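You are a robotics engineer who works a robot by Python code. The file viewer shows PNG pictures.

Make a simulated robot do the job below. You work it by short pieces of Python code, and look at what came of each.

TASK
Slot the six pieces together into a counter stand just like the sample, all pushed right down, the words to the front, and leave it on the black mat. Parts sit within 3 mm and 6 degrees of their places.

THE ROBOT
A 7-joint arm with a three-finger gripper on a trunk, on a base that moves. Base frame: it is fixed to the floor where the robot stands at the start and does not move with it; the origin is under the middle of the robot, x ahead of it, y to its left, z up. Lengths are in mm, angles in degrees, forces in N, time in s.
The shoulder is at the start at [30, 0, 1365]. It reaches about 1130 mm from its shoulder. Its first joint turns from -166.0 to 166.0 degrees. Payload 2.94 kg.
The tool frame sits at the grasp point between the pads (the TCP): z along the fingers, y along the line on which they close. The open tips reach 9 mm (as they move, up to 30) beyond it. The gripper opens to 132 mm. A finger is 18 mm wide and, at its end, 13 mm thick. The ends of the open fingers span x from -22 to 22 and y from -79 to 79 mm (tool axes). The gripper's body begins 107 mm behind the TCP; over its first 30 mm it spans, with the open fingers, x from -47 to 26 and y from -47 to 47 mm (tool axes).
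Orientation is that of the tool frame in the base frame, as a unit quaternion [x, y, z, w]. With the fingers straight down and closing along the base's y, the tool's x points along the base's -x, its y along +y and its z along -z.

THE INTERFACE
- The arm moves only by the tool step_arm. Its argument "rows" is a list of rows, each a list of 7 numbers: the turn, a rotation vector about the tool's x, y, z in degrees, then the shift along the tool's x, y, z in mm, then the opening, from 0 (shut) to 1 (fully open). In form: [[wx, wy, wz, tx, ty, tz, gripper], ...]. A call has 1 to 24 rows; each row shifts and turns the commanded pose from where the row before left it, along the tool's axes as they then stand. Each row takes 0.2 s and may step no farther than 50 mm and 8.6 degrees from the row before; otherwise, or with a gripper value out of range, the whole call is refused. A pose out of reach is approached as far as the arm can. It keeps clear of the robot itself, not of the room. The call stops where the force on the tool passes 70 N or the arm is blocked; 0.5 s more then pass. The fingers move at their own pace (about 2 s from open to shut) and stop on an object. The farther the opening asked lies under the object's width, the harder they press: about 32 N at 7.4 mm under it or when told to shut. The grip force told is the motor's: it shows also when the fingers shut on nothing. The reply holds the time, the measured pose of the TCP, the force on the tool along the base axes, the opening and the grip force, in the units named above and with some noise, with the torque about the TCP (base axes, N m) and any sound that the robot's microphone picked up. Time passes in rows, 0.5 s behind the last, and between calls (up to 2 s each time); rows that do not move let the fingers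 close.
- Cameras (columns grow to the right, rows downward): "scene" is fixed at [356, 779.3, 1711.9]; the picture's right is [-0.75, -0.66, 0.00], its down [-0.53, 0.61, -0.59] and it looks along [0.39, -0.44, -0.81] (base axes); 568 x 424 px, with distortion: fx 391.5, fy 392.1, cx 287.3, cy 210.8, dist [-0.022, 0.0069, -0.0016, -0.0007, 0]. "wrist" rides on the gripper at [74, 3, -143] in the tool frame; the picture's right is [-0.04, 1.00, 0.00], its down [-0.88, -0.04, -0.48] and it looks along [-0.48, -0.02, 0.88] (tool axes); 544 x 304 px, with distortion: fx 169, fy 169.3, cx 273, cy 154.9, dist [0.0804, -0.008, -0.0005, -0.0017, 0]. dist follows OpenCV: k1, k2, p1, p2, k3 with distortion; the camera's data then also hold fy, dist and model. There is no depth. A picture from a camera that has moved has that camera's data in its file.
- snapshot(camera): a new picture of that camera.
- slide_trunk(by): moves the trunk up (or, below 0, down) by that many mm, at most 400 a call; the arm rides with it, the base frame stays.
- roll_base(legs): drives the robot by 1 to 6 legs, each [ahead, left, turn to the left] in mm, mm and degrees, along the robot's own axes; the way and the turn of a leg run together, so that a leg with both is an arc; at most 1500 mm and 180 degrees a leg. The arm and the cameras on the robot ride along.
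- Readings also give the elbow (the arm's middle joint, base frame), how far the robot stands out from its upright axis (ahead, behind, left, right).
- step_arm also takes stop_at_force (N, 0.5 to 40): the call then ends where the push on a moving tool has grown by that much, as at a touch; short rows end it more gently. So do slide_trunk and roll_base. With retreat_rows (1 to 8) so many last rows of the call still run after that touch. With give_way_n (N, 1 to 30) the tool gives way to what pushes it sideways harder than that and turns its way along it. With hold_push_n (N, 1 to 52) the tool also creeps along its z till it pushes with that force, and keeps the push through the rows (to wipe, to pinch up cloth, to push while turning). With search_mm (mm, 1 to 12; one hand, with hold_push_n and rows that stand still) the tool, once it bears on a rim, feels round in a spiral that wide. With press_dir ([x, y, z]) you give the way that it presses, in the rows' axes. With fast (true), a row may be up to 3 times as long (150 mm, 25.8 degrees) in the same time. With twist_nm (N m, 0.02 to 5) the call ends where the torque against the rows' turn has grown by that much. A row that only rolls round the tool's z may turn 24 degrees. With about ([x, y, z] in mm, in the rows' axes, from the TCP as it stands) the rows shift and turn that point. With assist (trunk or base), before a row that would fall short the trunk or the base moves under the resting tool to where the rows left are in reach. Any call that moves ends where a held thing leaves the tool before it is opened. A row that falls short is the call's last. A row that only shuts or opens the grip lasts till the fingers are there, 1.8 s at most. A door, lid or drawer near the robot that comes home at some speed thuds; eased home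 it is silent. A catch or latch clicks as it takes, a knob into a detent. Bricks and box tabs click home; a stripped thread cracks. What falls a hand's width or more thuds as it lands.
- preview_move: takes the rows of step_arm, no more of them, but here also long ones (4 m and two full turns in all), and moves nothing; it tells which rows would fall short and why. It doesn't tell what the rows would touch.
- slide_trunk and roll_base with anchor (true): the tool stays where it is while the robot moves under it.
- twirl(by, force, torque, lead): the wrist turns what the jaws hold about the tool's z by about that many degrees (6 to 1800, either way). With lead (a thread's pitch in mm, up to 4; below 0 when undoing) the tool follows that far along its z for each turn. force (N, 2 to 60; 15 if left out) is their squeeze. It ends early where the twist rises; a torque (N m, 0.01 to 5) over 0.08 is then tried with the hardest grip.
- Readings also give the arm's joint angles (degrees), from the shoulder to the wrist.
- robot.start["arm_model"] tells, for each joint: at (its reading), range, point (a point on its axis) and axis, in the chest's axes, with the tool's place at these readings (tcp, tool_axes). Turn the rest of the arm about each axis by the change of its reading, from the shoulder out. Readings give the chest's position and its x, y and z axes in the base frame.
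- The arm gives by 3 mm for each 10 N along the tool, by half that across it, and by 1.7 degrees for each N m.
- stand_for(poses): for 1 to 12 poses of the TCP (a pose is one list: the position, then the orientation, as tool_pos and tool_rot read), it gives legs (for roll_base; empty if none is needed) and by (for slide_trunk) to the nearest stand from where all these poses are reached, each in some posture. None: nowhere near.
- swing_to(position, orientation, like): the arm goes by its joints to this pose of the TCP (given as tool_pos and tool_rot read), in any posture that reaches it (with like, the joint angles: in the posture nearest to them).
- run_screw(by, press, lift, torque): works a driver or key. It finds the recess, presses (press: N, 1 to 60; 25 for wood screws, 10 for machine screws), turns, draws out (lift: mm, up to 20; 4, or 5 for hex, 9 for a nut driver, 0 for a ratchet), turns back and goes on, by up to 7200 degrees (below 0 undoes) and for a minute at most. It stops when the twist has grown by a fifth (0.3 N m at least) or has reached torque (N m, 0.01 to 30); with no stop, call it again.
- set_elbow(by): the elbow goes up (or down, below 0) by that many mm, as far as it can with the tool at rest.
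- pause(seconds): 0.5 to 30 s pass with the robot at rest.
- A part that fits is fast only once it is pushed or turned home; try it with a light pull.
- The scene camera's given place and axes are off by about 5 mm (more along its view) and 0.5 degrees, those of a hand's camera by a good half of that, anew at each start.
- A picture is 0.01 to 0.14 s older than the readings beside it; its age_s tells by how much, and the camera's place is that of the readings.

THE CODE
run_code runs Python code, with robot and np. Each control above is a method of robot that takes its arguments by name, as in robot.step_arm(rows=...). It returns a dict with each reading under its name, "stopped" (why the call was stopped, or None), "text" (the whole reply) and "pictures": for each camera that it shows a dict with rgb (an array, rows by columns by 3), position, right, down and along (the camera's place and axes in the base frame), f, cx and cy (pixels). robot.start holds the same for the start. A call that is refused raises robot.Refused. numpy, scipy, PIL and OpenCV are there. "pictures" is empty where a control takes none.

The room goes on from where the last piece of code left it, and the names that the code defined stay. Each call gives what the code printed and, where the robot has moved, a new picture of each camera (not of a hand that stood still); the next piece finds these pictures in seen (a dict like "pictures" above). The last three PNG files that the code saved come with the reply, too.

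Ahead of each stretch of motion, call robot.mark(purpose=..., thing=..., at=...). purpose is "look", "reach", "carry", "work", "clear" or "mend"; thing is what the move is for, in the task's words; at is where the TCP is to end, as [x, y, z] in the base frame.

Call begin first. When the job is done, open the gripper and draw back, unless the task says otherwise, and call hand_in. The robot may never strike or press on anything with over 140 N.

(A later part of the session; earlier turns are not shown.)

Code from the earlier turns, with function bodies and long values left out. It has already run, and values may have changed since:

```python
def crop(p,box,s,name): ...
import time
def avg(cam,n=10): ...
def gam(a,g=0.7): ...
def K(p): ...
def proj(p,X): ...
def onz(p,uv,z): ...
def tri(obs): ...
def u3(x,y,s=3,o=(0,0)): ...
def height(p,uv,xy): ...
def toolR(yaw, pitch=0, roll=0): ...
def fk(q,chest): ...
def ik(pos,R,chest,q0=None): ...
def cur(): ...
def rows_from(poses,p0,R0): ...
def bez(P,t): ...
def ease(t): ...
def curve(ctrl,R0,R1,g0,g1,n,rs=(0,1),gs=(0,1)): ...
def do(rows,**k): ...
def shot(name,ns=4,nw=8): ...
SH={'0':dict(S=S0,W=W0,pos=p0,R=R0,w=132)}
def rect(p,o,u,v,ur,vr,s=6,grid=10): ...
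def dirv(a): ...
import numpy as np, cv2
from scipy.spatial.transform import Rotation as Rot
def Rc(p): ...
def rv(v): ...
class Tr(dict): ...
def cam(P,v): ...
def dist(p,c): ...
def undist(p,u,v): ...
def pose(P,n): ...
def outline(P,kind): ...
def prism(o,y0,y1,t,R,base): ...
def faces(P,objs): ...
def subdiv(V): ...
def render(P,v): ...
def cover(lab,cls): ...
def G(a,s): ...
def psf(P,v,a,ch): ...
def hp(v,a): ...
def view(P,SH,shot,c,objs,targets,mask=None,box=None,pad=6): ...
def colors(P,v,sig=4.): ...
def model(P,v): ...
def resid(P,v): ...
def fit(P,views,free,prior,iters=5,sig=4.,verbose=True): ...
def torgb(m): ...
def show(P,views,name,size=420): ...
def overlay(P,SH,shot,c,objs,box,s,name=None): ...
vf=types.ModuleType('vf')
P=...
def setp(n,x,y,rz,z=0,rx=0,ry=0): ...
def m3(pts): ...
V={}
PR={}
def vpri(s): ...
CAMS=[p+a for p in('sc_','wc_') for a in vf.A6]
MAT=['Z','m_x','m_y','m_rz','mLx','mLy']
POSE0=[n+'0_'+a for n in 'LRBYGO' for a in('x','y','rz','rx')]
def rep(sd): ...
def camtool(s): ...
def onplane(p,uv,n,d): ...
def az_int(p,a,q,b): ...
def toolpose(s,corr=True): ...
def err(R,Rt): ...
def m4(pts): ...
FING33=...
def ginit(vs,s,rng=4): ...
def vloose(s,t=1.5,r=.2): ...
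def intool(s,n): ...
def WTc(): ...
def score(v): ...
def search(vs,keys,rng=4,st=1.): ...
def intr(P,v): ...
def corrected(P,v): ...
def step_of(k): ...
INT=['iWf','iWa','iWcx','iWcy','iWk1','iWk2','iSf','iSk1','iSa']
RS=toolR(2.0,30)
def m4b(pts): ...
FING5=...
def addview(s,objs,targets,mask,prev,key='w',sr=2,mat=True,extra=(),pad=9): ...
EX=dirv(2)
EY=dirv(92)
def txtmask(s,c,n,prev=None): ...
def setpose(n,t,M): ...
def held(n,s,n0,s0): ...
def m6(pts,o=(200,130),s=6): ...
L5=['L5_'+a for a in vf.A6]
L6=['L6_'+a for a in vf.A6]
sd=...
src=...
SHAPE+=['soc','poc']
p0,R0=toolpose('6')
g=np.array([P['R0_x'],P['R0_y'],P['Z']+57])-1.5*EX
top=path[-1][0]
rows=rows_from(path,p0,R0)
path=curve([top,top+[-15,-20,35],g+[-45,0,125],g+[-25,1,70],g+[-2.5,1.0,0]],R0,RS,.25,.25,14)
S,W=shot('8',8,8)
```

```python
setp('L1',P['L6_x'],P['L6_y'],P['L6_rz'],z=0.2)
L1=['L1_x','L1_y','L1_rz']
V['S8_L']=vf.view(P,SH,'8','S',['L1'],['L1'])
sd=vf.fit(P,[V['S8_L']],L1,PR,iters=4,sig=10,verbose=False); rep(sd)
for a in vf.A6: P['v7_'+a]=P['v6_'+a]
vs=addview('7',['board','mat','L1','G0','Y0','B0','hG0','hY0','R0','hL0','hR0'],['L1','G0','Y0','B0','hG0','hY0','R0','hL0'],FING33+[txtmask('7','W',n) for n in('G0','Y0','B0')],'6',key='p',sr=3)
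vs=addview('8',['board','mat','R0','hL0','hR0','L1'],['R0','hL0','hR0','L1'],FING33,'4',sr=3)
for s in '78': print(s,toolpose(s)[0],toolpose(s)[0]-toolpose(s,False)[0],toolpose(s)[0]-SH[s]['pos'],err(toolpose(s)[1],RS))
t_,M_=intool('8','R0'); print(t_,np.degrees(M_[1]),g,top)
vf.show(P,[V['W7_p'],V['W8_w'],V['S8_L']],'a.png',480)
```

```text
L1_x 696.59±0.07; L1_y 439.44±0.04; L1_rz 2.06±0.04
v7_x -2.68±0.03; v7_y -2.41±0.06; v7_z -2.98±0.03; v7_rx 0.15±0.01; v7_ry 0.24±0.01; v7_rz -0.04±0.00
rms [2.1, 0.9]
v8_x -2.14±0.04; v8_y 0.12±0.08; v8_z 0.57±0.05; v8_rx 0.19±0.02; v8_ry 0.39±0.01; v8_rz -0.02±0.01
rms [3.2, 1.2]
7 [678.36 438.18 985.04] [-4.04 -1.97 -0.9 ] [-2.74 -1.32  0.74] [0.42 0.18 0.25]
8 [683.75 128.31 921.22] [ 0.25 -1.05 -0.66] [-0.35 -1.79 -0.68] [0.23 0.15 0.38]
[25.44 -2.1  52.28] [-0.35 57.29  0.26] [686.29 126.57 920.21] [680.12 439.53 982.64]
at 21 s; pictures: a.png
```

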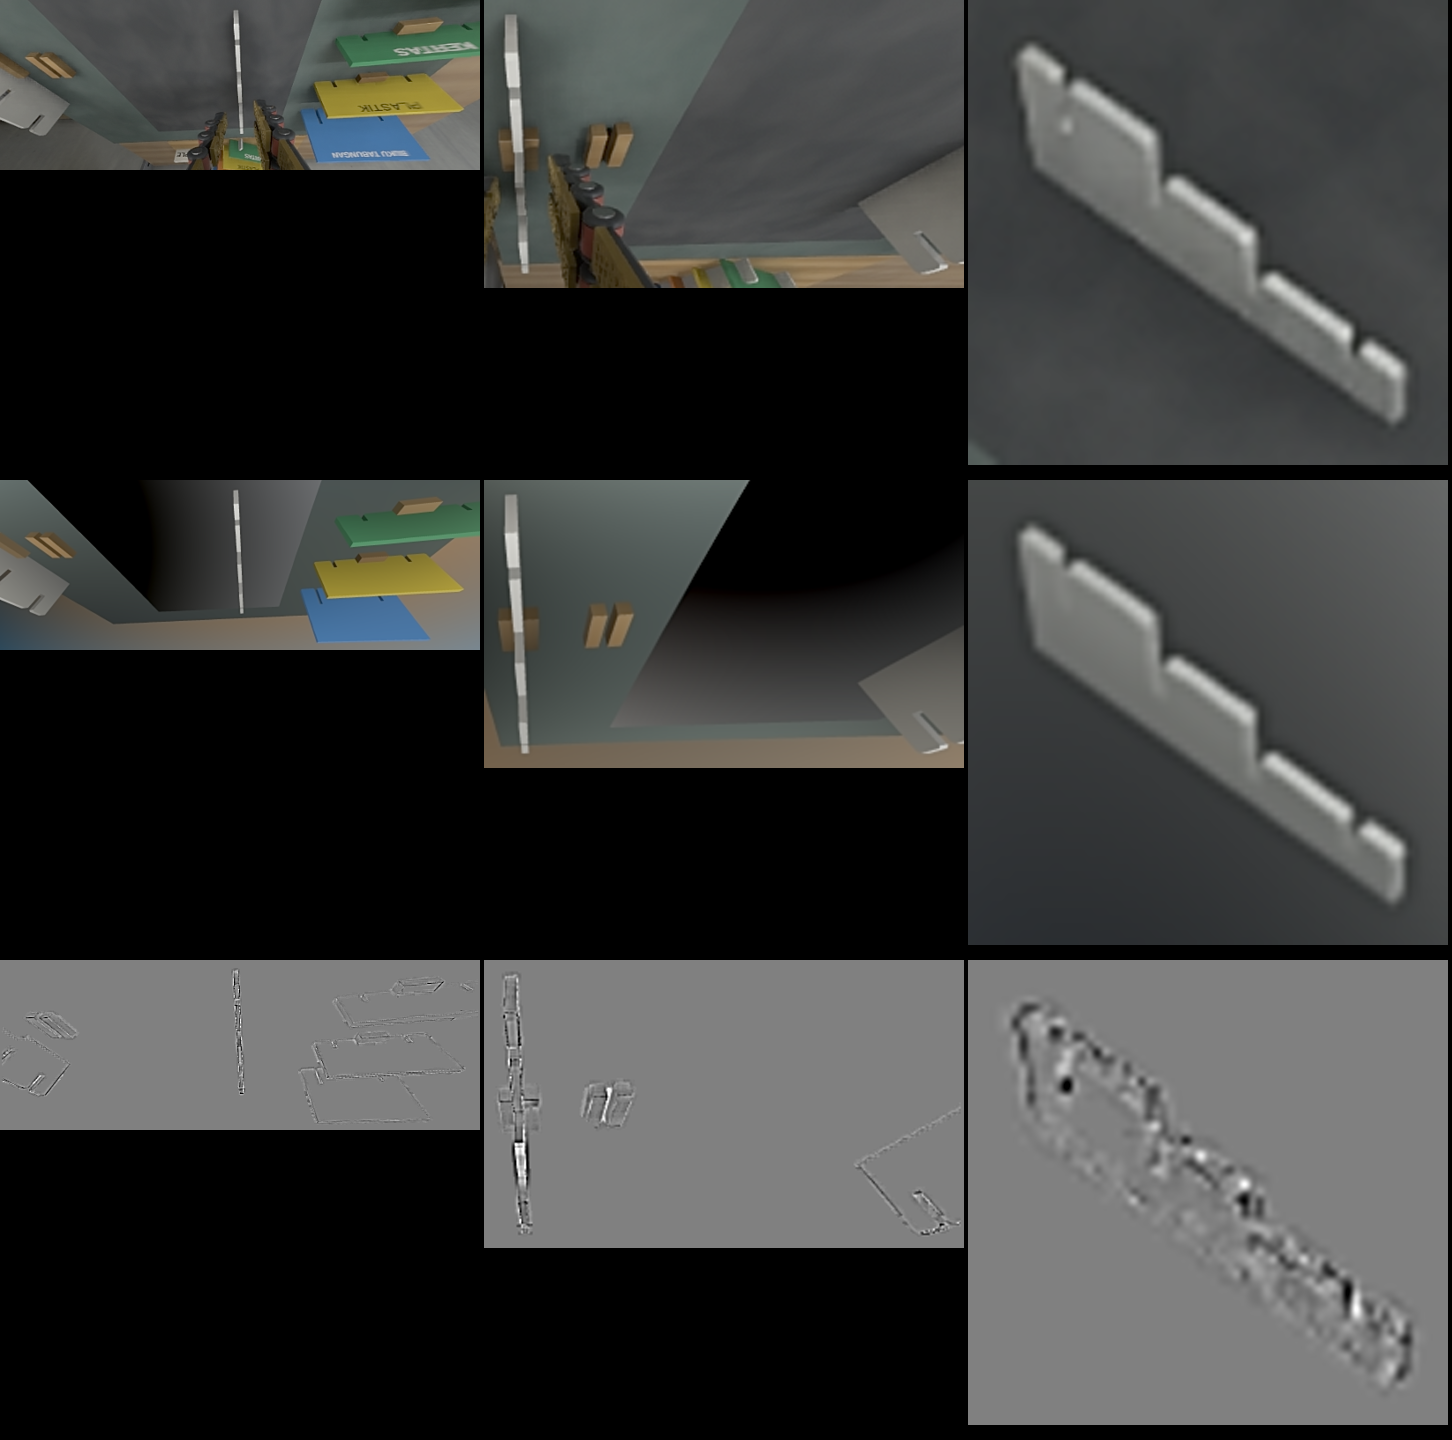

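```python
def clean(rows): return [[0. if abs(x)<1e-7 else x for x in r_] for r_ in rows]
p0,R0=toolpose('8'); RS2=toolR(2.25,30)
g=np.array([P['R0_x'],P['R0_y'],P['Z']+57.5])-3.5*EX+0.2*EY
r=do(clean(rows_from([((p0+g)/2,RS2,.19),(g,RS2,.13),(g,RS2,.13),(g,RS2,0),(g,RS2,0),(g,RS2,0)],p0,R0)))
S,W=shot('9',2,6)
vs=addview('9',['board','mat','R0','hL0','hR0','L1'],['R0','hL0','hR0','L1'],FING5,'8',sr=3)
p0,R0=toolpose('9'); t_,M_=intool('9','R0'); print(p0,g,t_,np.degrees(M_[1]),err(R0,RS))
assert 3<r['grip_width']<6.5 and abs(t_[1])<1.5
offR=p0-vf.pose(P,'R0')[0]; offR-=EY*(offR@EY-.25)
tgt=vf.pose(P,'L1')[0]-110*EY+offR+[0,0,4]+[1.5,0,0]
up=[(p0+[0,0,h],R0,0) for h in (3,10,20)]
path=up+curve([p0+[0,0,20],p0+[-5,5,65],tgt+[0,0,60],tgt],R0,RS2,0,0,11)
rows=rows_from(path,p0,R0)
robot.mark(purpose='carry',thing='second white side piece',at=[float(x) for x in (tgt-[0,0,4]).round()])
r=do(rows)
S,W=shot('10',8,8)
crop(gam(S['f32']),(220,130,400,290),6,'a.png')
crop(gam(W['f32']),(0,0,544,304),3,'b.png')
```

```text
stopped None | pos [683.8, 128.3, 920.5] | F [0.1, 0.1, -0.8] T [-0.01, -0.02, 0.01] | w 4.9 30.3 | q [13.6, 26.8, 52.9, 96.1, -16.7, -26.4, 1.9]
['mean force: [-0.06, 0.13, 0.01]', "joints allow a turn about the tool's z of: [170.0, -200.0]"]
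v9_x -3.10±0.04; v9_y -0.43±0.08; v9_z 0.01±0.05; v9_rx 0.12±0.02; v9_ry 0.26±0.01; v9_rz -0.00±0.01
rms [2.6, 1.1]
[684.5  126.69 920.59] [684.28 126.7  920.71] [25.96  0.03 51.28] [ 0.16 57.3  -0.18] [-0.2  -0.13 -0.13]
stopped None | pos [701.7, 330.1, 924.8] | F [0.2, 0.1, -0.4] T [0.0, -0.03, 0.0] | w 4.9 30.2 | q [-14.4, 27.1, 51.9, 94.2, 16.0, -23.6, -3.7]
["joints allow a turn about the tool's z of: [210.0, -170.0]"]
at 27 s; pictures: scene, wrist, a.png, b.png
```

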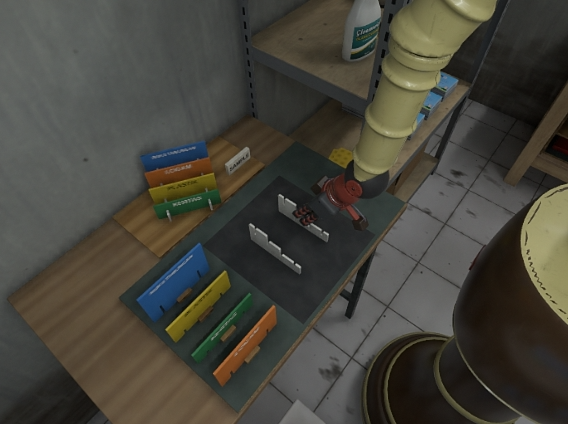

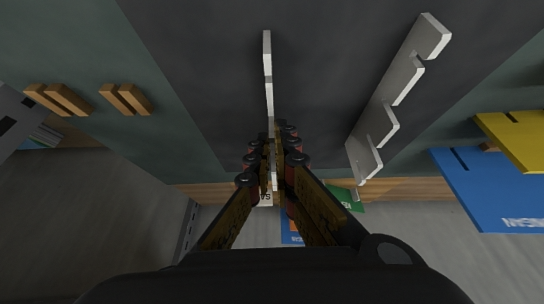

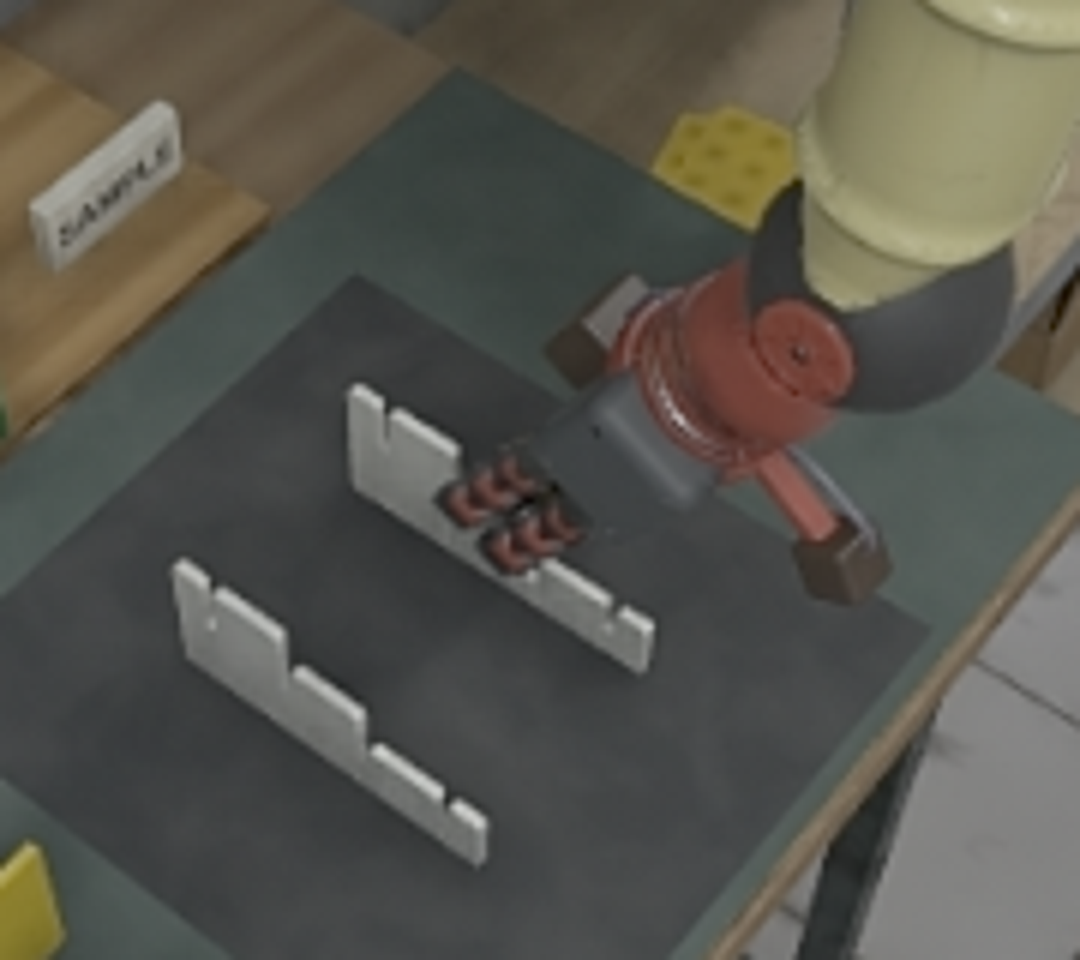

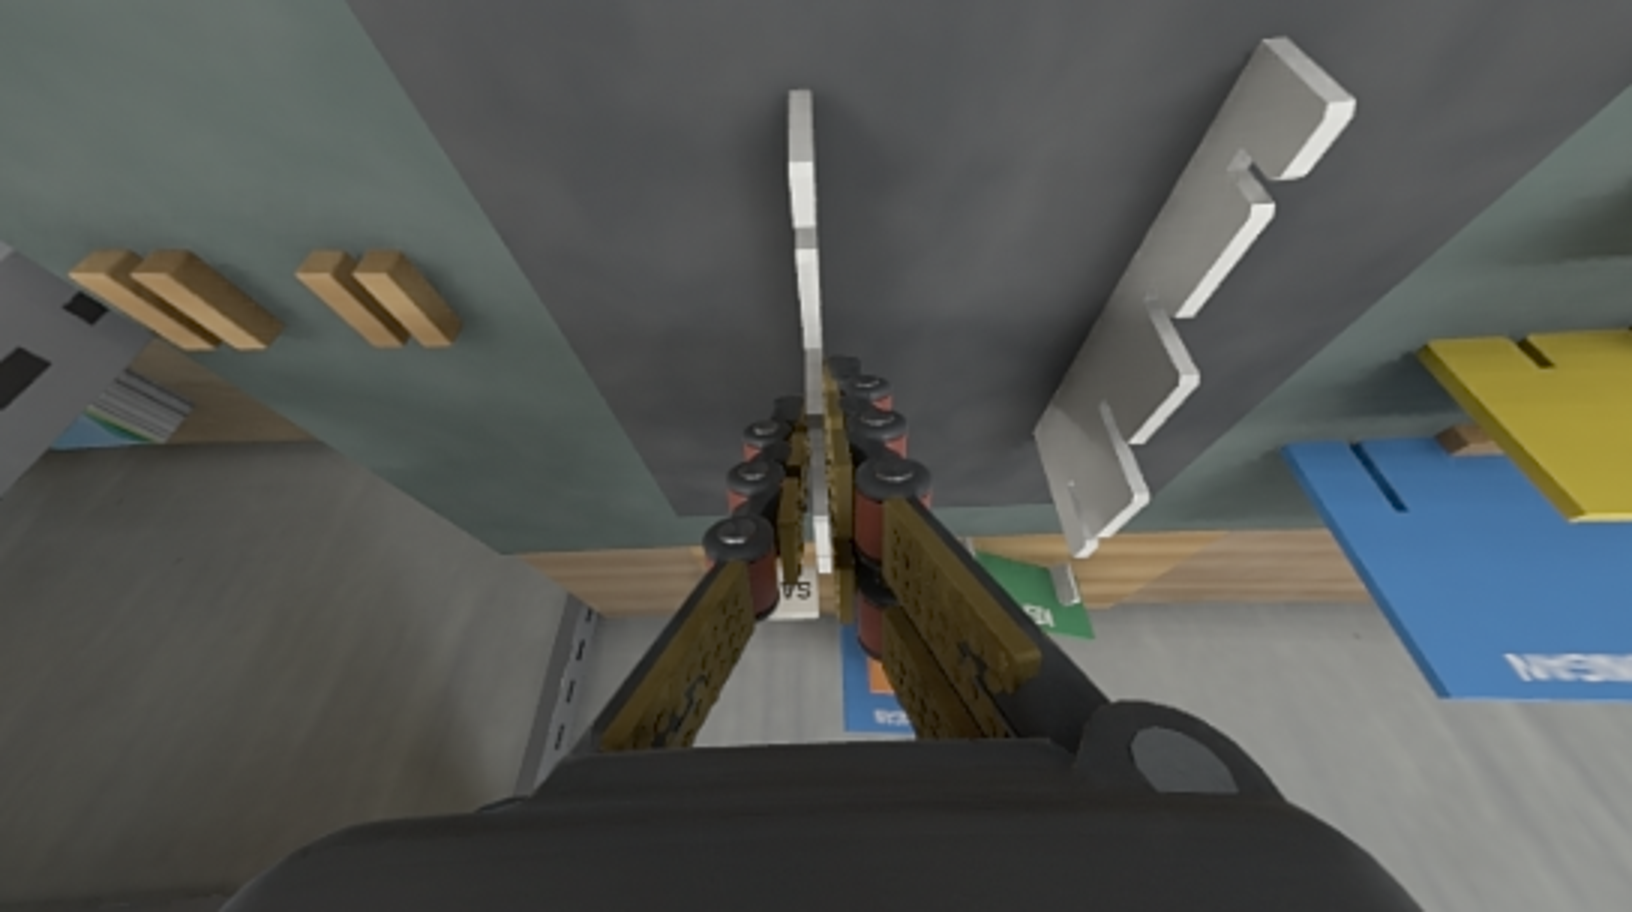

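```python
for a in vf.A6: P['v10_'+a]=P['v9_'+a]
OB=['L1','Y0','B0','hL0','hR0']
vs=addview('10',['board','mat']+OB,OB,FING5+[txtmask('10','W','B0')],'9',key='p',sr=2,extra=[m3([(1030,420),(1160,440),(1160,520),(1090,560),(1040,520)])])
held('R10','10','R0','9'); print([round(P['R10_'+a],2) for a in vf.A6])
RM=m6([(430,497),(460,468),(540,420),(620,540),(560,558),(538,565),(510,582),(478,560),(470,535),(445,525)],(220,130))
V['S10_R']=vf.view(P,SH,'10','S',['R10'],['R10'],mask=[RM])
V['W10_R']=vf.view(P,SH,'10','W',['R10'],['R10'],mask=FING5)
R10=['R10_'+a for a in vf.A6]
sd=vf.fit(P,[V['S10_R'],V['W10_R']],R10,PR,iters=5,sig=10,verbose=False); rep(sd)
def rel(n,ref):
    t,M=vf.pose(P,n); t0,M0=vf.pose(P,ref); return M0.T@(t-t0),Rot.from_matrix(M0.T@M).as_rotvec(degrees=True)
print(rel('R10','L1'))
use=[v for k,v in V.items() if v['shot'] not in('1','3','5','9')]
t=time.time()
sd=vf.fit(P,use,[k for k in CAMS if k[0]=='s']+INT+MAT+POSE0+L1+L6+R10+SHAPE+sum([vloose(s,4,.4) for s in ['0','2','4','6','7','8','10']],[]),PR,iters=6,sig=10,verbose=False); rep(sd); print(time.time()-t)
print(rel('R10','L1')); print(toolpose('10')[0],tgt,err(toolpose('10')[1],RS))
vf.show(P,[V['W10_p'],V['S10_R'],V['W10_R']],'a.png',520)
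```

```text
v10_x -1.84±0.03; v10_y -1.01±0.03; v10_z -1.87±0.02; v10_rx 0.07±0.01; v10_ry 0.20±0.01; v10_rz -0.12±0.00
rms [2.8, 1.1]
[700.98, 328.97, 4.32, 0.05, 0.28, 2.3]
R10_x 701.40±0.07; R10_y 328.88±0.03; R10_z 4.34±0.09; R10_rx -0.07±0.05; R10_ry -0.13±0.06; R10_rz 2.19±0.03
(array([   0.82, -110.66,    4.14]), array([-0.07, -0.13,  0.12]))
sc_x 2.03±0.07; sc_y -0.70±0.07; sc_z 2.78±0.09; sc_rx -0.23±0.00; sc_ry -0.25±0.00; sc_rz 0.04±0.01; iWf -0.17±0.02; iWa 0.04±0.02; iWcx -0.15±0.01; iWcy -0.51±0.02; iWk1 -0.03±0.01; iWk2 -0.17±0.03; iSf 0.54±0.03; iSk1 -0.32±0.06; iSa -0.28±0.03; Z 863.31±0.04; m_x 698.53±0.10; m_y 382.37±0.06; m_rz 2.07±0.03; mLx 319.53±0.15; mLy 300.04±0.07; L0_x 685.71±0.05; L0_y 186.61±0.07; L0_rz 1.99±0.02; L0_rx -0.18±0.03; R0_x 688.02±0.05; R0_y 126.53±0.07; R0_rz 2.04±0.02; R0_rx -0.03±0.03; B0_x 788.82±0.08; B0_y 656.25±0.08; B0_rz 92.02±0.04; B0_rx -0.00±0.04; Y0_x 718.85±0.05; Y0_y 653.86±0.07; Y0_rz 92.09±0.02; Y0_rx 0.04±0.03; G0_x 648.64±0.05; G0_y 651.19±0.08; G0_rz 92.09±0.03; G0_rx 0.04±0.04; O0_x 578.39±0.10; O0_y 649.13±0.12; O0_rz 92.09±0.05; O0_rx -0.01±0.04; L1_x 696.69±0.04; L1_y 439.41±0.05; L1_rz 2.04±0.01; L6_x 697.08±0.08; L6_y 439.63±0.07; L6_z 0.19±0.12; L6_rx 0.18±0.06; L6_ry 0.04±0.07; L6_rz 2.00±0.03; R10_x 701.20±0.07; R10_y 328.76±0.06; R10_z 4.09±0.11; R10_rx -0.02±0.05; R10_ry 0.42±0.07; R10_rz 2.11±0.03; sL 156.00±0.04; sp 40.10±0.02; h1 31.95±0.03; h2 49.90±0.04; h3 67.89±0.04; sw 5.80±0.03; t 5.06±0.01; dG 14.87±0.14; dY 15.73±0.16; dO 27.71±0.19; dB 39.98±0.18; dd 0.70±0.15; pL 170.46±0.06; ps 110.51±0.07; HG 55.15±0.07; HY 75.09±0.04; HO 97.55±0.22; HB 118.32±0.06; hLs 29.61±0.07; hLp 39.47±0.11; hH 11.52±0.04; hW 12.80±0.03; fl 2.05±0.13; sch 1.98±0.03; psw 5.48±0.06; sLb -0.10±0.03; soc 1.93±0.04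; poc 1.87±0.15; v0_x -0.35±0.12; v0_y -1.51±0.18; v0_z -3.41±0.14; v0_rx -0.18±0.02; v0_ry -0.38±0.01; v0_rz -0.10±0.03; v2_x -1.96±0.09; v2_y -0.20±0.11; v2_z -1.41±0.08; v2_rx -0.06±0.02; v2_ry 0.16±0.01; v2_rz -0.13±0.01; v4_x -3.42±0.08; v4_y -0.51±0.06; v4_z 0.11±0.05; v4_rx 0.07±0.02; v4_ry 0.34±0.01; v4_rz -0.01±0.01; v6_x -3.11±0.07; v6_y -1.79±0.05; v6_z -2.59±0.06; v6_rx 0.11±0.02; v6_ry 0.21±0.01; v6_rz -0.14±0.01; v7_x -2.72±0.06; v7_y -2.71±0.07; v7_z -2.81±0.05; v7_rx 0.12±0.02; v7_ry 0.26±0.01; v7_rz -0.09±0.01; v8_x -2.13±0.08; v8_y 0.11±0.09; v8_z 0.68±0.07; v8_rx 0.19±0.02; v8_ry 0.35±0.01; v8_rz -0.04±0.01; v10_x -1.91±0.06; v10_y -0.83±0.05; v10_z -1.76±0.04; v10_rx 0.14±0.01; v10_ry 0.21±0.01; v10_rz -0.17±0.01
398.28527307510376
(array([   0.56, -110.75,    3.89]), array([-0.02,  0.42,  0.07]))
[698.06 328.93 924.87] [698.65 329.64 924.79] [-0.18  0.22  0.17]
at 27 s; pictures: a.png
```

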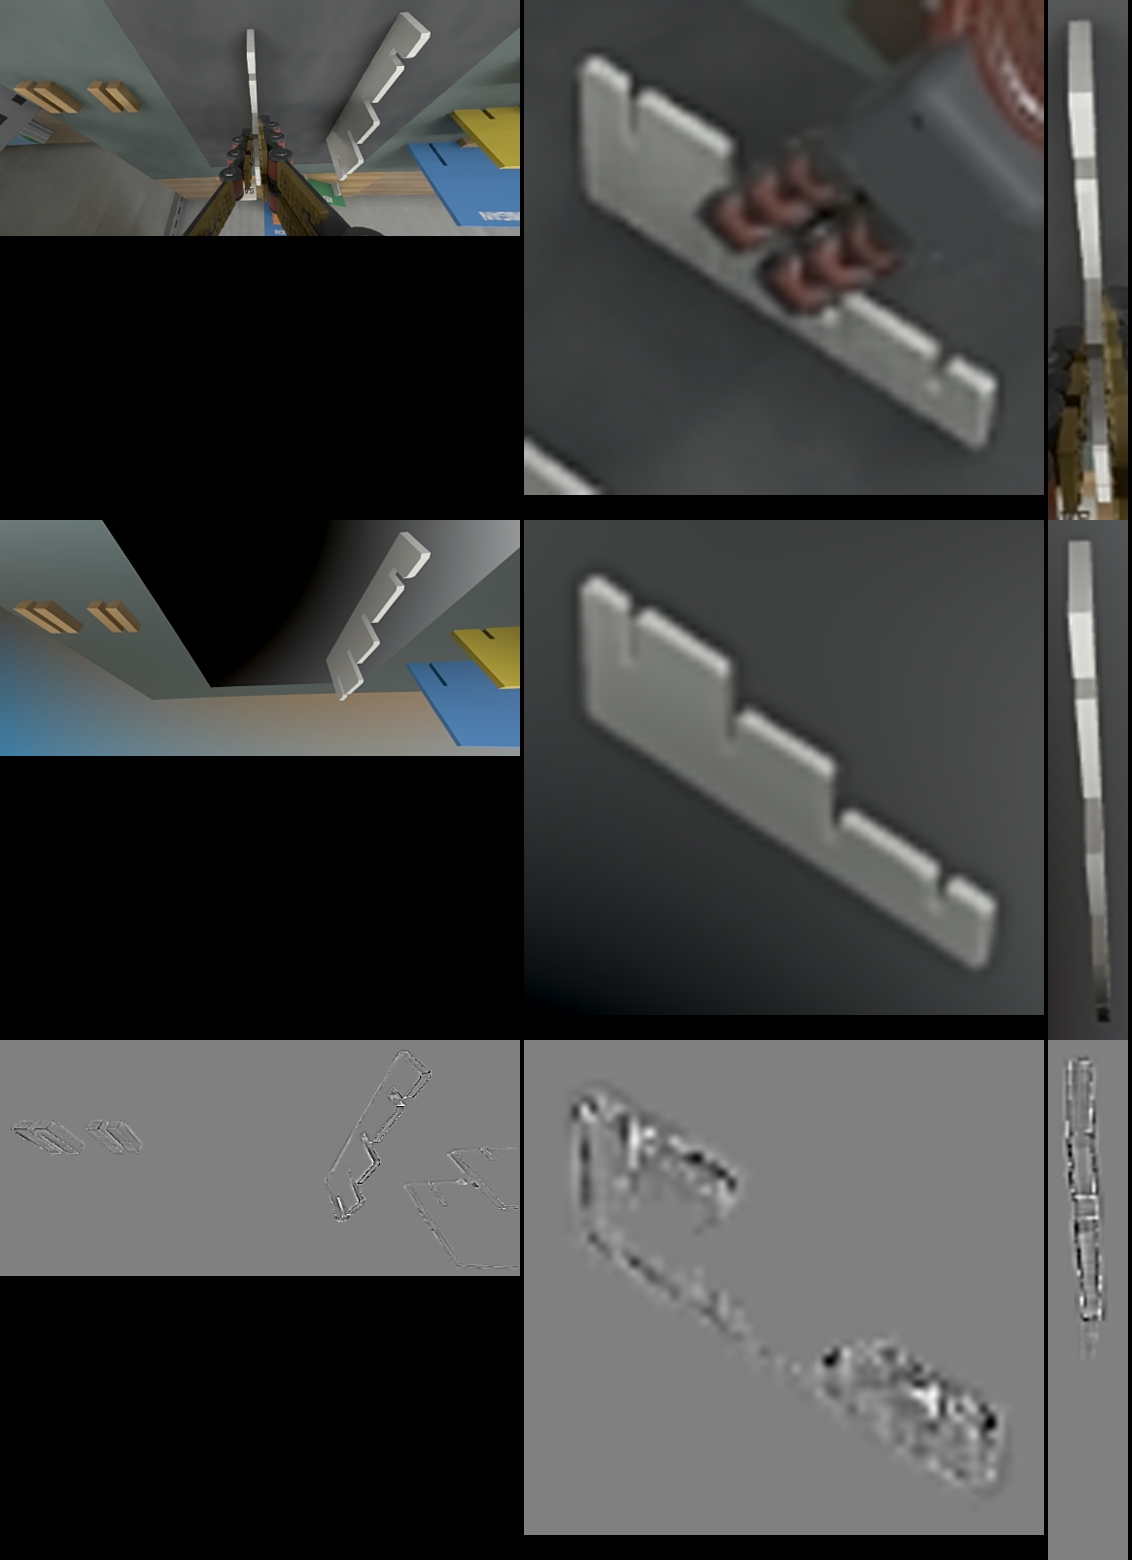

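```python
p0,R0=toolpose('10'); d=-0.8*EX+0.45*EY; R1=Rot.from_rotvec([0,-.25,0],degrees=True)*R0
path=[(p0+d*min(1,(i+1)/2)-[0,0,h],R1,0) for i,h in enumerate((1.2,2.4,3.3,4,4.6,5.2,5.8,6.4,7))]
r=do(clean(rows_from(path,p0,R0)),stop_at_force=2.0)
S,W=shot('11',8,8)
vs=addview('11',['board','mat']+OB,OB,FING5+[txtmask('10','W','B0')],'10',key='p',sr=2,mat=False)
held('R11','11','R10','10'); print(rel('R11','L1'))
V['S11_R']=vf.view(P,SH,'11','S',['R11'],['R11'],mask=[[p+[0,.7] for p in RM]])
V['W11_R']=vf.view(P,SH,'11','W',['R11'],['R11'],mask=FING5)
sd=vf.fit(P,[V['S11_R'],V['W11_R']],['R11_'+a for a in vf.A6],PR,iters=5,sig=10,verbose=False); rep(sd)
print(rel('R11','L1'))
```

```text
stopped stopped in row 6: the force on the tool changed by as much as was asked; the commanded pose now lies on the row's line, as far along as the tool got | pos [698.4, 329.7, 921.7] | F [-0.8, 0.8, -0.6] T [0.01, -0.02, 0.03] | w 4.9 30.4 | q [-14.6, 27.6, 52.4, 94.0, 16.0, -24.9, -3.6]
["joints allow a turn about the tool's z of: [200.0, -170.0]", "stopped in row 6: the force on the tool changed by as much as was asked; the commanded pose now lies on the row's line, as far along as the tool got"]
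v11_x -2.47±0.03; v11_y -0.58±0.03; v11_z -1.69±0.02; v11_rx 0.02±0.01; v11_ry 0.20±0.01; v11_rz -0.09±0.00
rms [2.7]
(array([   0.5 , -110.89,    0.23]), array([-0.14, -0.23,  0.05]))
R11_x 701.18±0.07; R11_y 328.61±0.03; R11_z 0.36±0.08; R11_rx -0.16±0.05; R11_ry -0.22±0.06; R11_rz 2.09±0.02
(array([   0.54, -110.89,    0.16]), array([-0.16, -0.22,  0.05]))
at 29 s; pictures: scene, wrist
```

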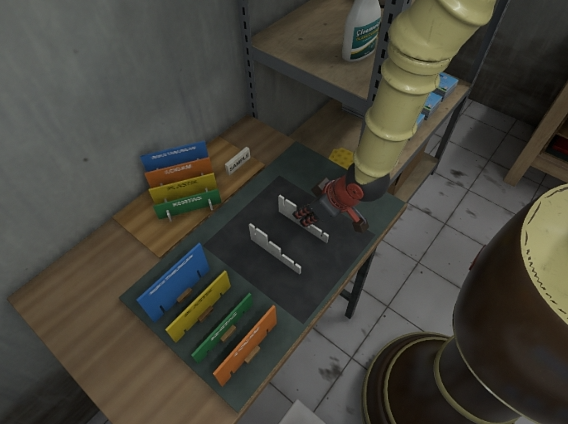

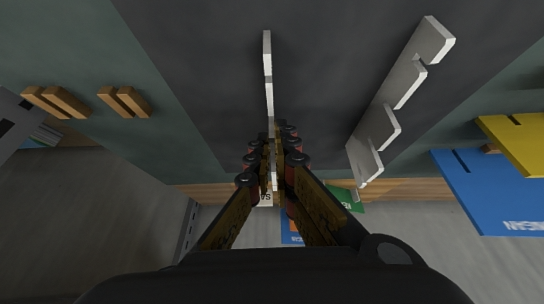

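```python
p0,R0=toolpose('11')
RP=toolR(92.05,0)
gG=np.array([P['G0_x'],P['G0_y'],P['Z']+P['HG']+2])
lift=[(p0,R0,.25)]+[(p0+np.array([-.2,0,1])*h,R0,.25) for h in (6,20,42,66)]
top=lift[-1][0]
n=18
pp=curve([top,top+[-8,15,45],gG+[0,-70,125],gG+[0,0,90],gG+[3,1,0]],R0,RP,.25,.25,n)
J1=np.array([156,221.]); az0=np.degrees(np.arctan2(*(top[:2]-J1)[::-1]))
path=[]
for i,(p,_,g_) in enumerate(pp):
    s=min(1,(i+1)/(n-3)); az=np.degrees(np.arctan2(*(p[:2]-J1)[::-1]))+(2-az0)*max(0,1-s/.25); az=np.radians(az)
    Rt=Rot.from_rotvec(-np.radians(30*(1-s))*np.array([-np.sin(az),np.cos(az),0]))*toolR(2.05+90*s)
    path.append((p,Rt,g_))
rows1=clean(rows_from(lift,p0,R0)); rows2=rows_from(path,top,R0)
print(np.c_[np.array([p for p,_,_ in path]),np.linalg.norm(np.array(rows2)[:,:3],axis=1),np.linalg.norm(np.array(rows2)[:,3:6],axis=1)])
pv=robot.preview_move(rows=rows1+rows2)['text']; print(pv)
robot.mark(purpose='clear',thing='second white side piece',at=[float(x) for x in top.round()])
r=do(rows1)
S,W=shot('12',8,8)
```

```text
[[ 682.6   333.69  994.44    6.14    8.84]
 [ 680.37  344.45 1002.04    6.18   13.36]
 [ 677.73  360.19 1008.76    6.21   17.32]
 [ 674.83  379.88 1014.42    6.22   20.69]
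 [ 671.76  402.73 1018.95    6.23   23.5 ]
 [ 668.6   428.06 1022.26    6.25   25.74]
 [ 665.44  455.24 1024.24    6.26   27.43]
 [ 662.34  483.61 1024.7     6.28   28.55]
 [ 659.41  512.54 1023.43    6.29   29.11]
 [ 656.71  541.33 1020.11    6.3    29.11]
 [ 654.36  569.18 1014.31    6.31   28.54]
 [ 652.47  595.04 1005.46    6.31   27.41]
 [ 651.18  617.48  992.99    6.32   25.7 ]
 [ 650.59  634.56  976.97    6.32   23.43]
 [ 650.61  645.06  959.21    6.32   20.63]
 [ 650.96  650.04  942.64    0.     17.3 ]
 [ 651.35  651.81  929.36    0.     13.4 ]
 [ 651.64  652.19  920.46    0.      8.92]]
every row is in reach
stopped None | pos [685.7, 332.1, 988.1] | F [-0.1, 0.3, -0.6] T [-0.03, -0.04, -0.02] | w 32.5 0.0 | q [-15.2, 18.3, 50.0, 102.2, 19.5, -21.5, -6.6]
["joints allow a turn about the tool's z of: [240.0, -170.0]"]
at 32 s; pictures: scene, wrist
```

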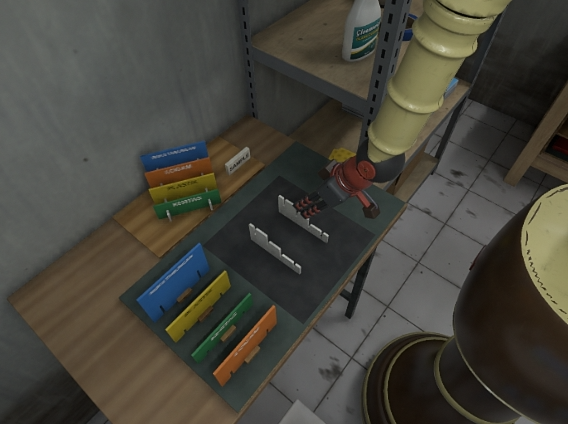

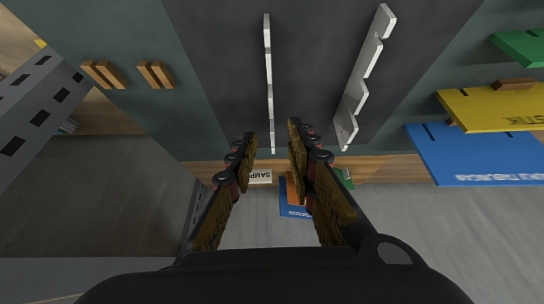

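```python
robot.mark(purpose='reach',thing='green panel (KERTAS)',at=[float(x) for x in gG.round()])
r=do(rows2)
S,W=shot('13',8,8); print(toolpose('13',False)[0],err(toolpose('13',False)[1],RP))
crop(gam(W['f32']),(0,0,544,304),3,'b.png')
```

```text
stopped None | pos [655.7, 654.2, 921.3] | F [0.3, 0.3, -0.4] T [-0.03, -0.04, 0.0] | w 32.5 0.0 | q [-40.8, 49.4, 27.6, 70.5, 0.4, 32.2, -51.2]
["joints allow a turn about the tool's z of: [220.0, -120.0]"]
[654.96 653.43 920.59] [ 0.07  0.22 -0.1 ]
at 36 s; pictures: scene, wrist, b.png
```

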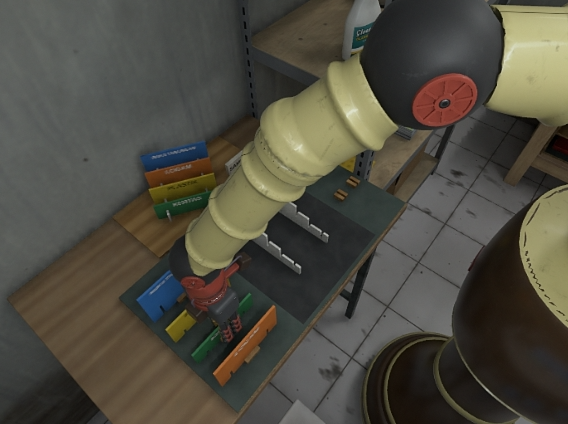

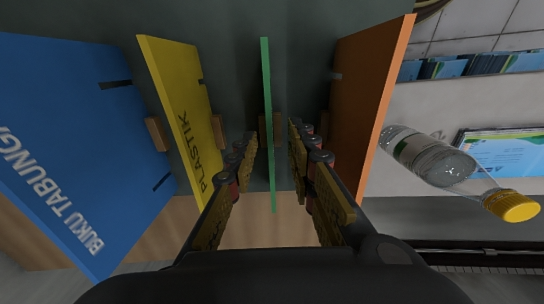

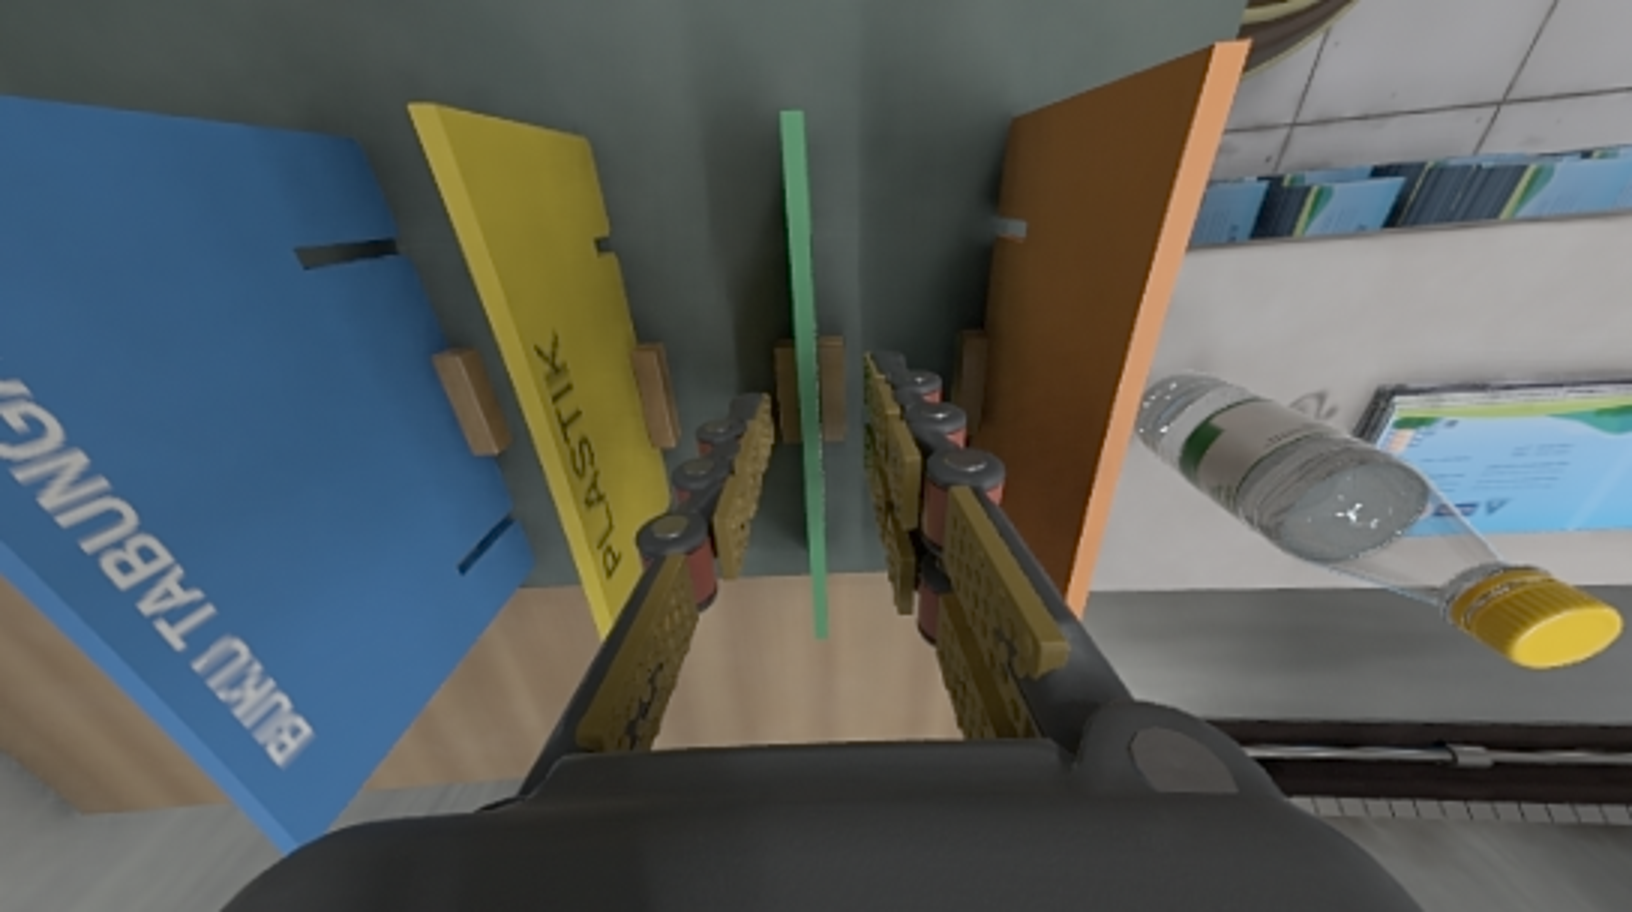

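```python
def initv(s,dw=(-3,-2,0),rw=(0.05,0,.25)):
    R=Rc(SH[s]['W']); a=R@np.array(dw,float); b=R@np.array(rw,float)
    for k,x in zip(vf.A6,np.r_[a,b]): P['v'+s+'_'+k]=float(x)
def txtmask(s,c,n,prev=None):
    t,R=vf.pose(P,n); H=P['H'+n[0]]; w={'B':64,'Y':44,'G':44,'O':40}[n[0]]
    X=vf.subdiv(np.array([[-w,2.6,H-21],[w,2.6,H-21],[w,2.6,H-3],[-w,2.6,H-3]]))@R.T+t
    v=dict(pic=SH[s][c],cam=c,shot=s); cc,Rr=vf.cam(P,v); return vf.dist(vf.intr(P,v),(X-cc)@Rr)
initv('13',(-5,-2,0))
OB=['G0','Y0','B0','O0','hG0','hY0','hB0','hO0']
vs=addview('13',['board']+OB,OB,FING33+[txtmask('13','W',n) for n in('Y0','B0')],'13',key='p',sr=3,mat=False)
p0,R0=toolpose('13'); t_,M_=intool('13','G0'); print(p0,gG,p0-toolpose('13',False)[0],t_,np.degrees(M_[1]),err(R0,RP))
# sides
setp('R1',P['R11_x'],P['R11_y'],P['R11_rz'],z=.2); R1K=['R1_x','R1_y','R1_rz']
initv('12'); OB=['L1','R1','Y0','B0','hL0','hR0']
vs=addview('12',['board','mat']+OB,OB,FING33+[txtmask('12','W','B0')],'12',key='p',sr=2,mat=False)
V['S12_R']=vf.view(P,SH,'12','S',['R1'],['R1'],mask=[[(293,207),(320,190),(330,205),(306,222),(296,217)]])
sd=vf.fit(P,[V['S12_R'],V['S8_L'],V['W12_p'],V['W10_p']],R1K+L1+vloose('12',4,.4),PR,iters=4,sig=10,verbose=False); rep(sd); print(rel('R1','L1'))
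vf.show(P,[V['W13_p']],'a.png',520)
W13=vf.corrected(P,V['W13_p'])
for z in (700,800,900,1000): print(z,onz(W13,u3(1565,635),z),np.linalg.norm(onz(W13,u3(1590,600),z)-onz(W13,u3(1545,668),z)),onz(W13,u3(1185,410),z))
```

```text
v13_x 8.67±0.03; v13_y 1.10±0.03; v13_z 0.21±0.02; v13_rx 0.03±0.01; v13_ry 0.14±0.01; v13_rz -0.09±0.01
rms [2.4]
[645.9  654.51 920.93] [648.64 651.19 920.46] [-9.06  1.08  0.34] [ 3.47 -2.92 57.6 ] [-0.01 57.3   0.26] [0.04 0.3  0.05]
v12_x -3.13±0.03; v12_y -0.60±0.04; v12_z -1.94±0.03; v12_rx 0.07±0.01; v12_ry 0.20±0.01; v12_rz -0.04±0.00
rms [2.8]
R1_x 701.24±0.05; R1_y 328.82±0.02; R1_rz 2.17±0.02; L1_x 696.69±0.02; L1_y 439.42±0.01; L1_rz 2.03±0.01; v12_x -2.92±0.04; v12_y -0.78±0.04; v12_z -1.95±0.03; v12_rx 0.02±0.01; v12_ry 0.17±0.01; v12_rz -0.05±0.01
(array([   0.61, -110.69,    0.  ]), array([0.  , 0.  , 0.13]))
700 [-20.61 958.17 700.  ] 84.77997724335378 [368.04 734.33 700.  ]
800 [162.19 854.58 800.  ] 61.528874942196865 [444.25 692.13 800.  ]
900 [344.98 750.99 900.  ] 38.27777264103993 [520.46 649.93 900.  ]
1000 [ 527.78  647.4  1000.  ] 15.02667033988302 [ 596.66  607.73 1000.  ]
at 36 s; pictures: a.png
```

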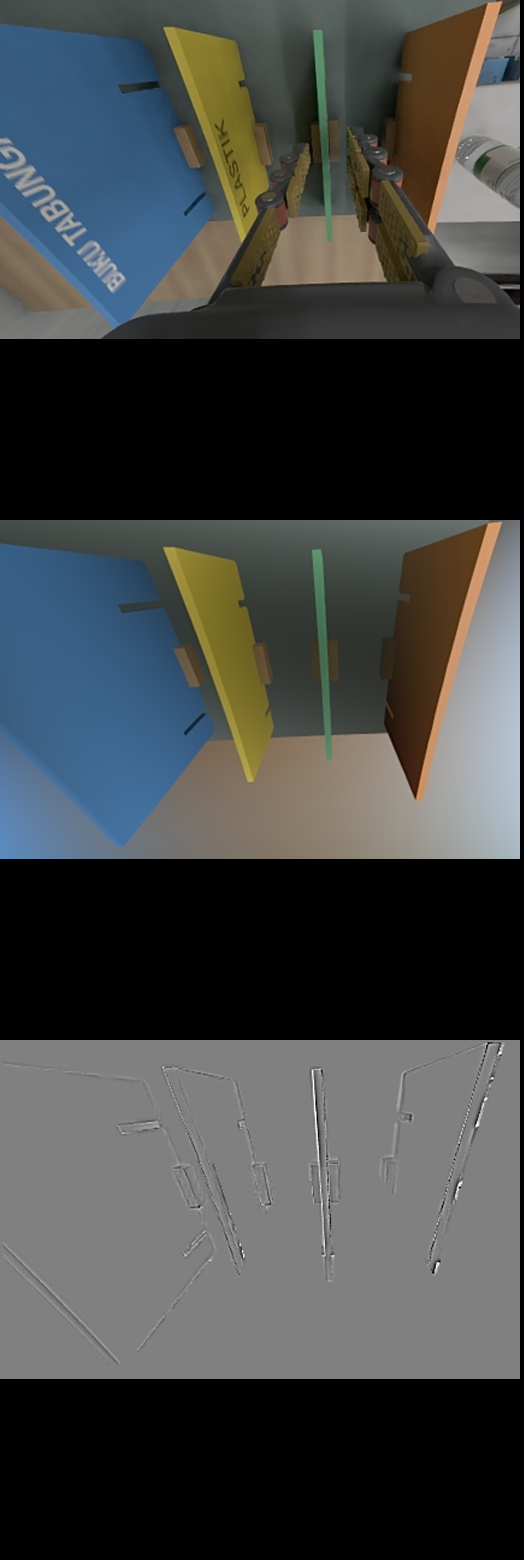

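```python
def grip(s,g,R):
    p0,R0=toolpose(s)
    return do(clean(rows_from([((p0+g)/2,R,.19),(g,R,.13),(g,R,.13),(g,R,0),(g,R,0),(g,R,0)],p0,R0)))
r=grip('13',gG,RP)
S,W=shot('14',2,6)
OB=['G0','Y0','B0','O0','hG0','hY0','hB0','hO0']
vs=addview('14',['board']+OB,OB,FING5+[txtmask('13','W',n) for n in('Y0','B0')],'13',key='p',sr=3,mat=False)
p0,R0=toolpose('14'); t_,M_=intool('14','G0'); print(p0,gG,t_,np.degrees(M_[1]),err(R0,RP))
assert 3<r['grip_width']<6.5 and abs(t_[1])<1.5
def slotpose(i,L='L1',R='R1'):
    u=(i-1.5)*P['sp']; a,Ma=vf.pose(P,L); b,Mb=vf.pose(P,R); a=a+Ma[:,0]*u; b=b+Mb[:,0]*u
    return (a+b)/2,np.degrees(np.arctan2((a-b)[1],(a-b)[0])),np.linalg.norm(a-b)
c,yw,sp=slotpose(0); print(c,yw,sp)
Rt=toolR(yw); tgt=c+[0,0,32+5]-Rt.apply([t_[0],0,t_[2]])
up=[(p0+[0,0,h],R0,0) for h in (3,10,22)]
path=up+curve([up[-1][0],p0+[0,0,72],tgt+[0,20,45],tgt+[-2.5,0,0]],R0,Rt,0,0,11)
print(np.array([p for p,_,_ in path]))
robot.mark(purpose='carry',thing='green panel (KERTAS)',at=[float(x) for x in tgt.round()])
r=do(rows_from(path,p0,R0))
S,W=shot('15',8,8)
crop(gam(S['f32']),(220,150,380,300),7,'a.png')
crop(gam(W['f32']),(0,0,544,304),3,'b.png')
```

```text
stopped None | pos [657.0, 649.8, 920.7] | F [-1.6, -0.9, 2.7] T [0.0, 0.06, 0.0] | w 4.9 29.5 | q [-40.4, 49.2, 27.8, 70.7, 0.5, 31.7, -51.6]
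['mean force: [-0.15, -0.08, 0.16]', "joints allow a turn about the tool's z of: [220.0, -120.0]"]
v14_x 9.99±0.03; v14_y 0.55±0.04; v14_z 0.28±0.02; v14_rx 0.09±0.01; v14_ry 0.06±0.01; v14_rz -0.27±0.01
rms [2.2]
[648.12 651.13 921.24] [648.64 651.19 920.46] [ 0.22 -0.4  57.93] [ 0.01 57.3  -0.16] [ 0.25 -0.11  0.03]
[638.86 381.92 863.51] 92.35210912302253 110.83671041012711
[[648.12 651.13 924.24]
 [648.12 651.13 931.24]
 [648.12 651.13 943.24]
 [647.95 646.4  954.69]
 [647.3  629.3  966.48]
 [646.31 603.52 975.42]
 [645.1  572.25 981.74]
 [643.73 537.82 985.61]
 [642.28 502.28 987.08]
 [640.81 467.65 986.12]
 [639.4  435.95 982.65]
 [638.11 409.35 976.52]
 [637.03 390.46 967.76]
 [636.35 382.13 958.44]]
stopped None | pos [643.8, 380.8, 959.9] | F [0.6, -0.2, -0.6] T [-0.02, -0.04, 0.04] | w 4.9 30.2 | q [-18.2, 29.4, 37.7, 93.5, -0.4, 19.0, -73.0]
["joints allow a turn about the tool's z of: [240.0, -90.0]"]
at 41 s; pictures: scene, wrist, a.png, b.png
```

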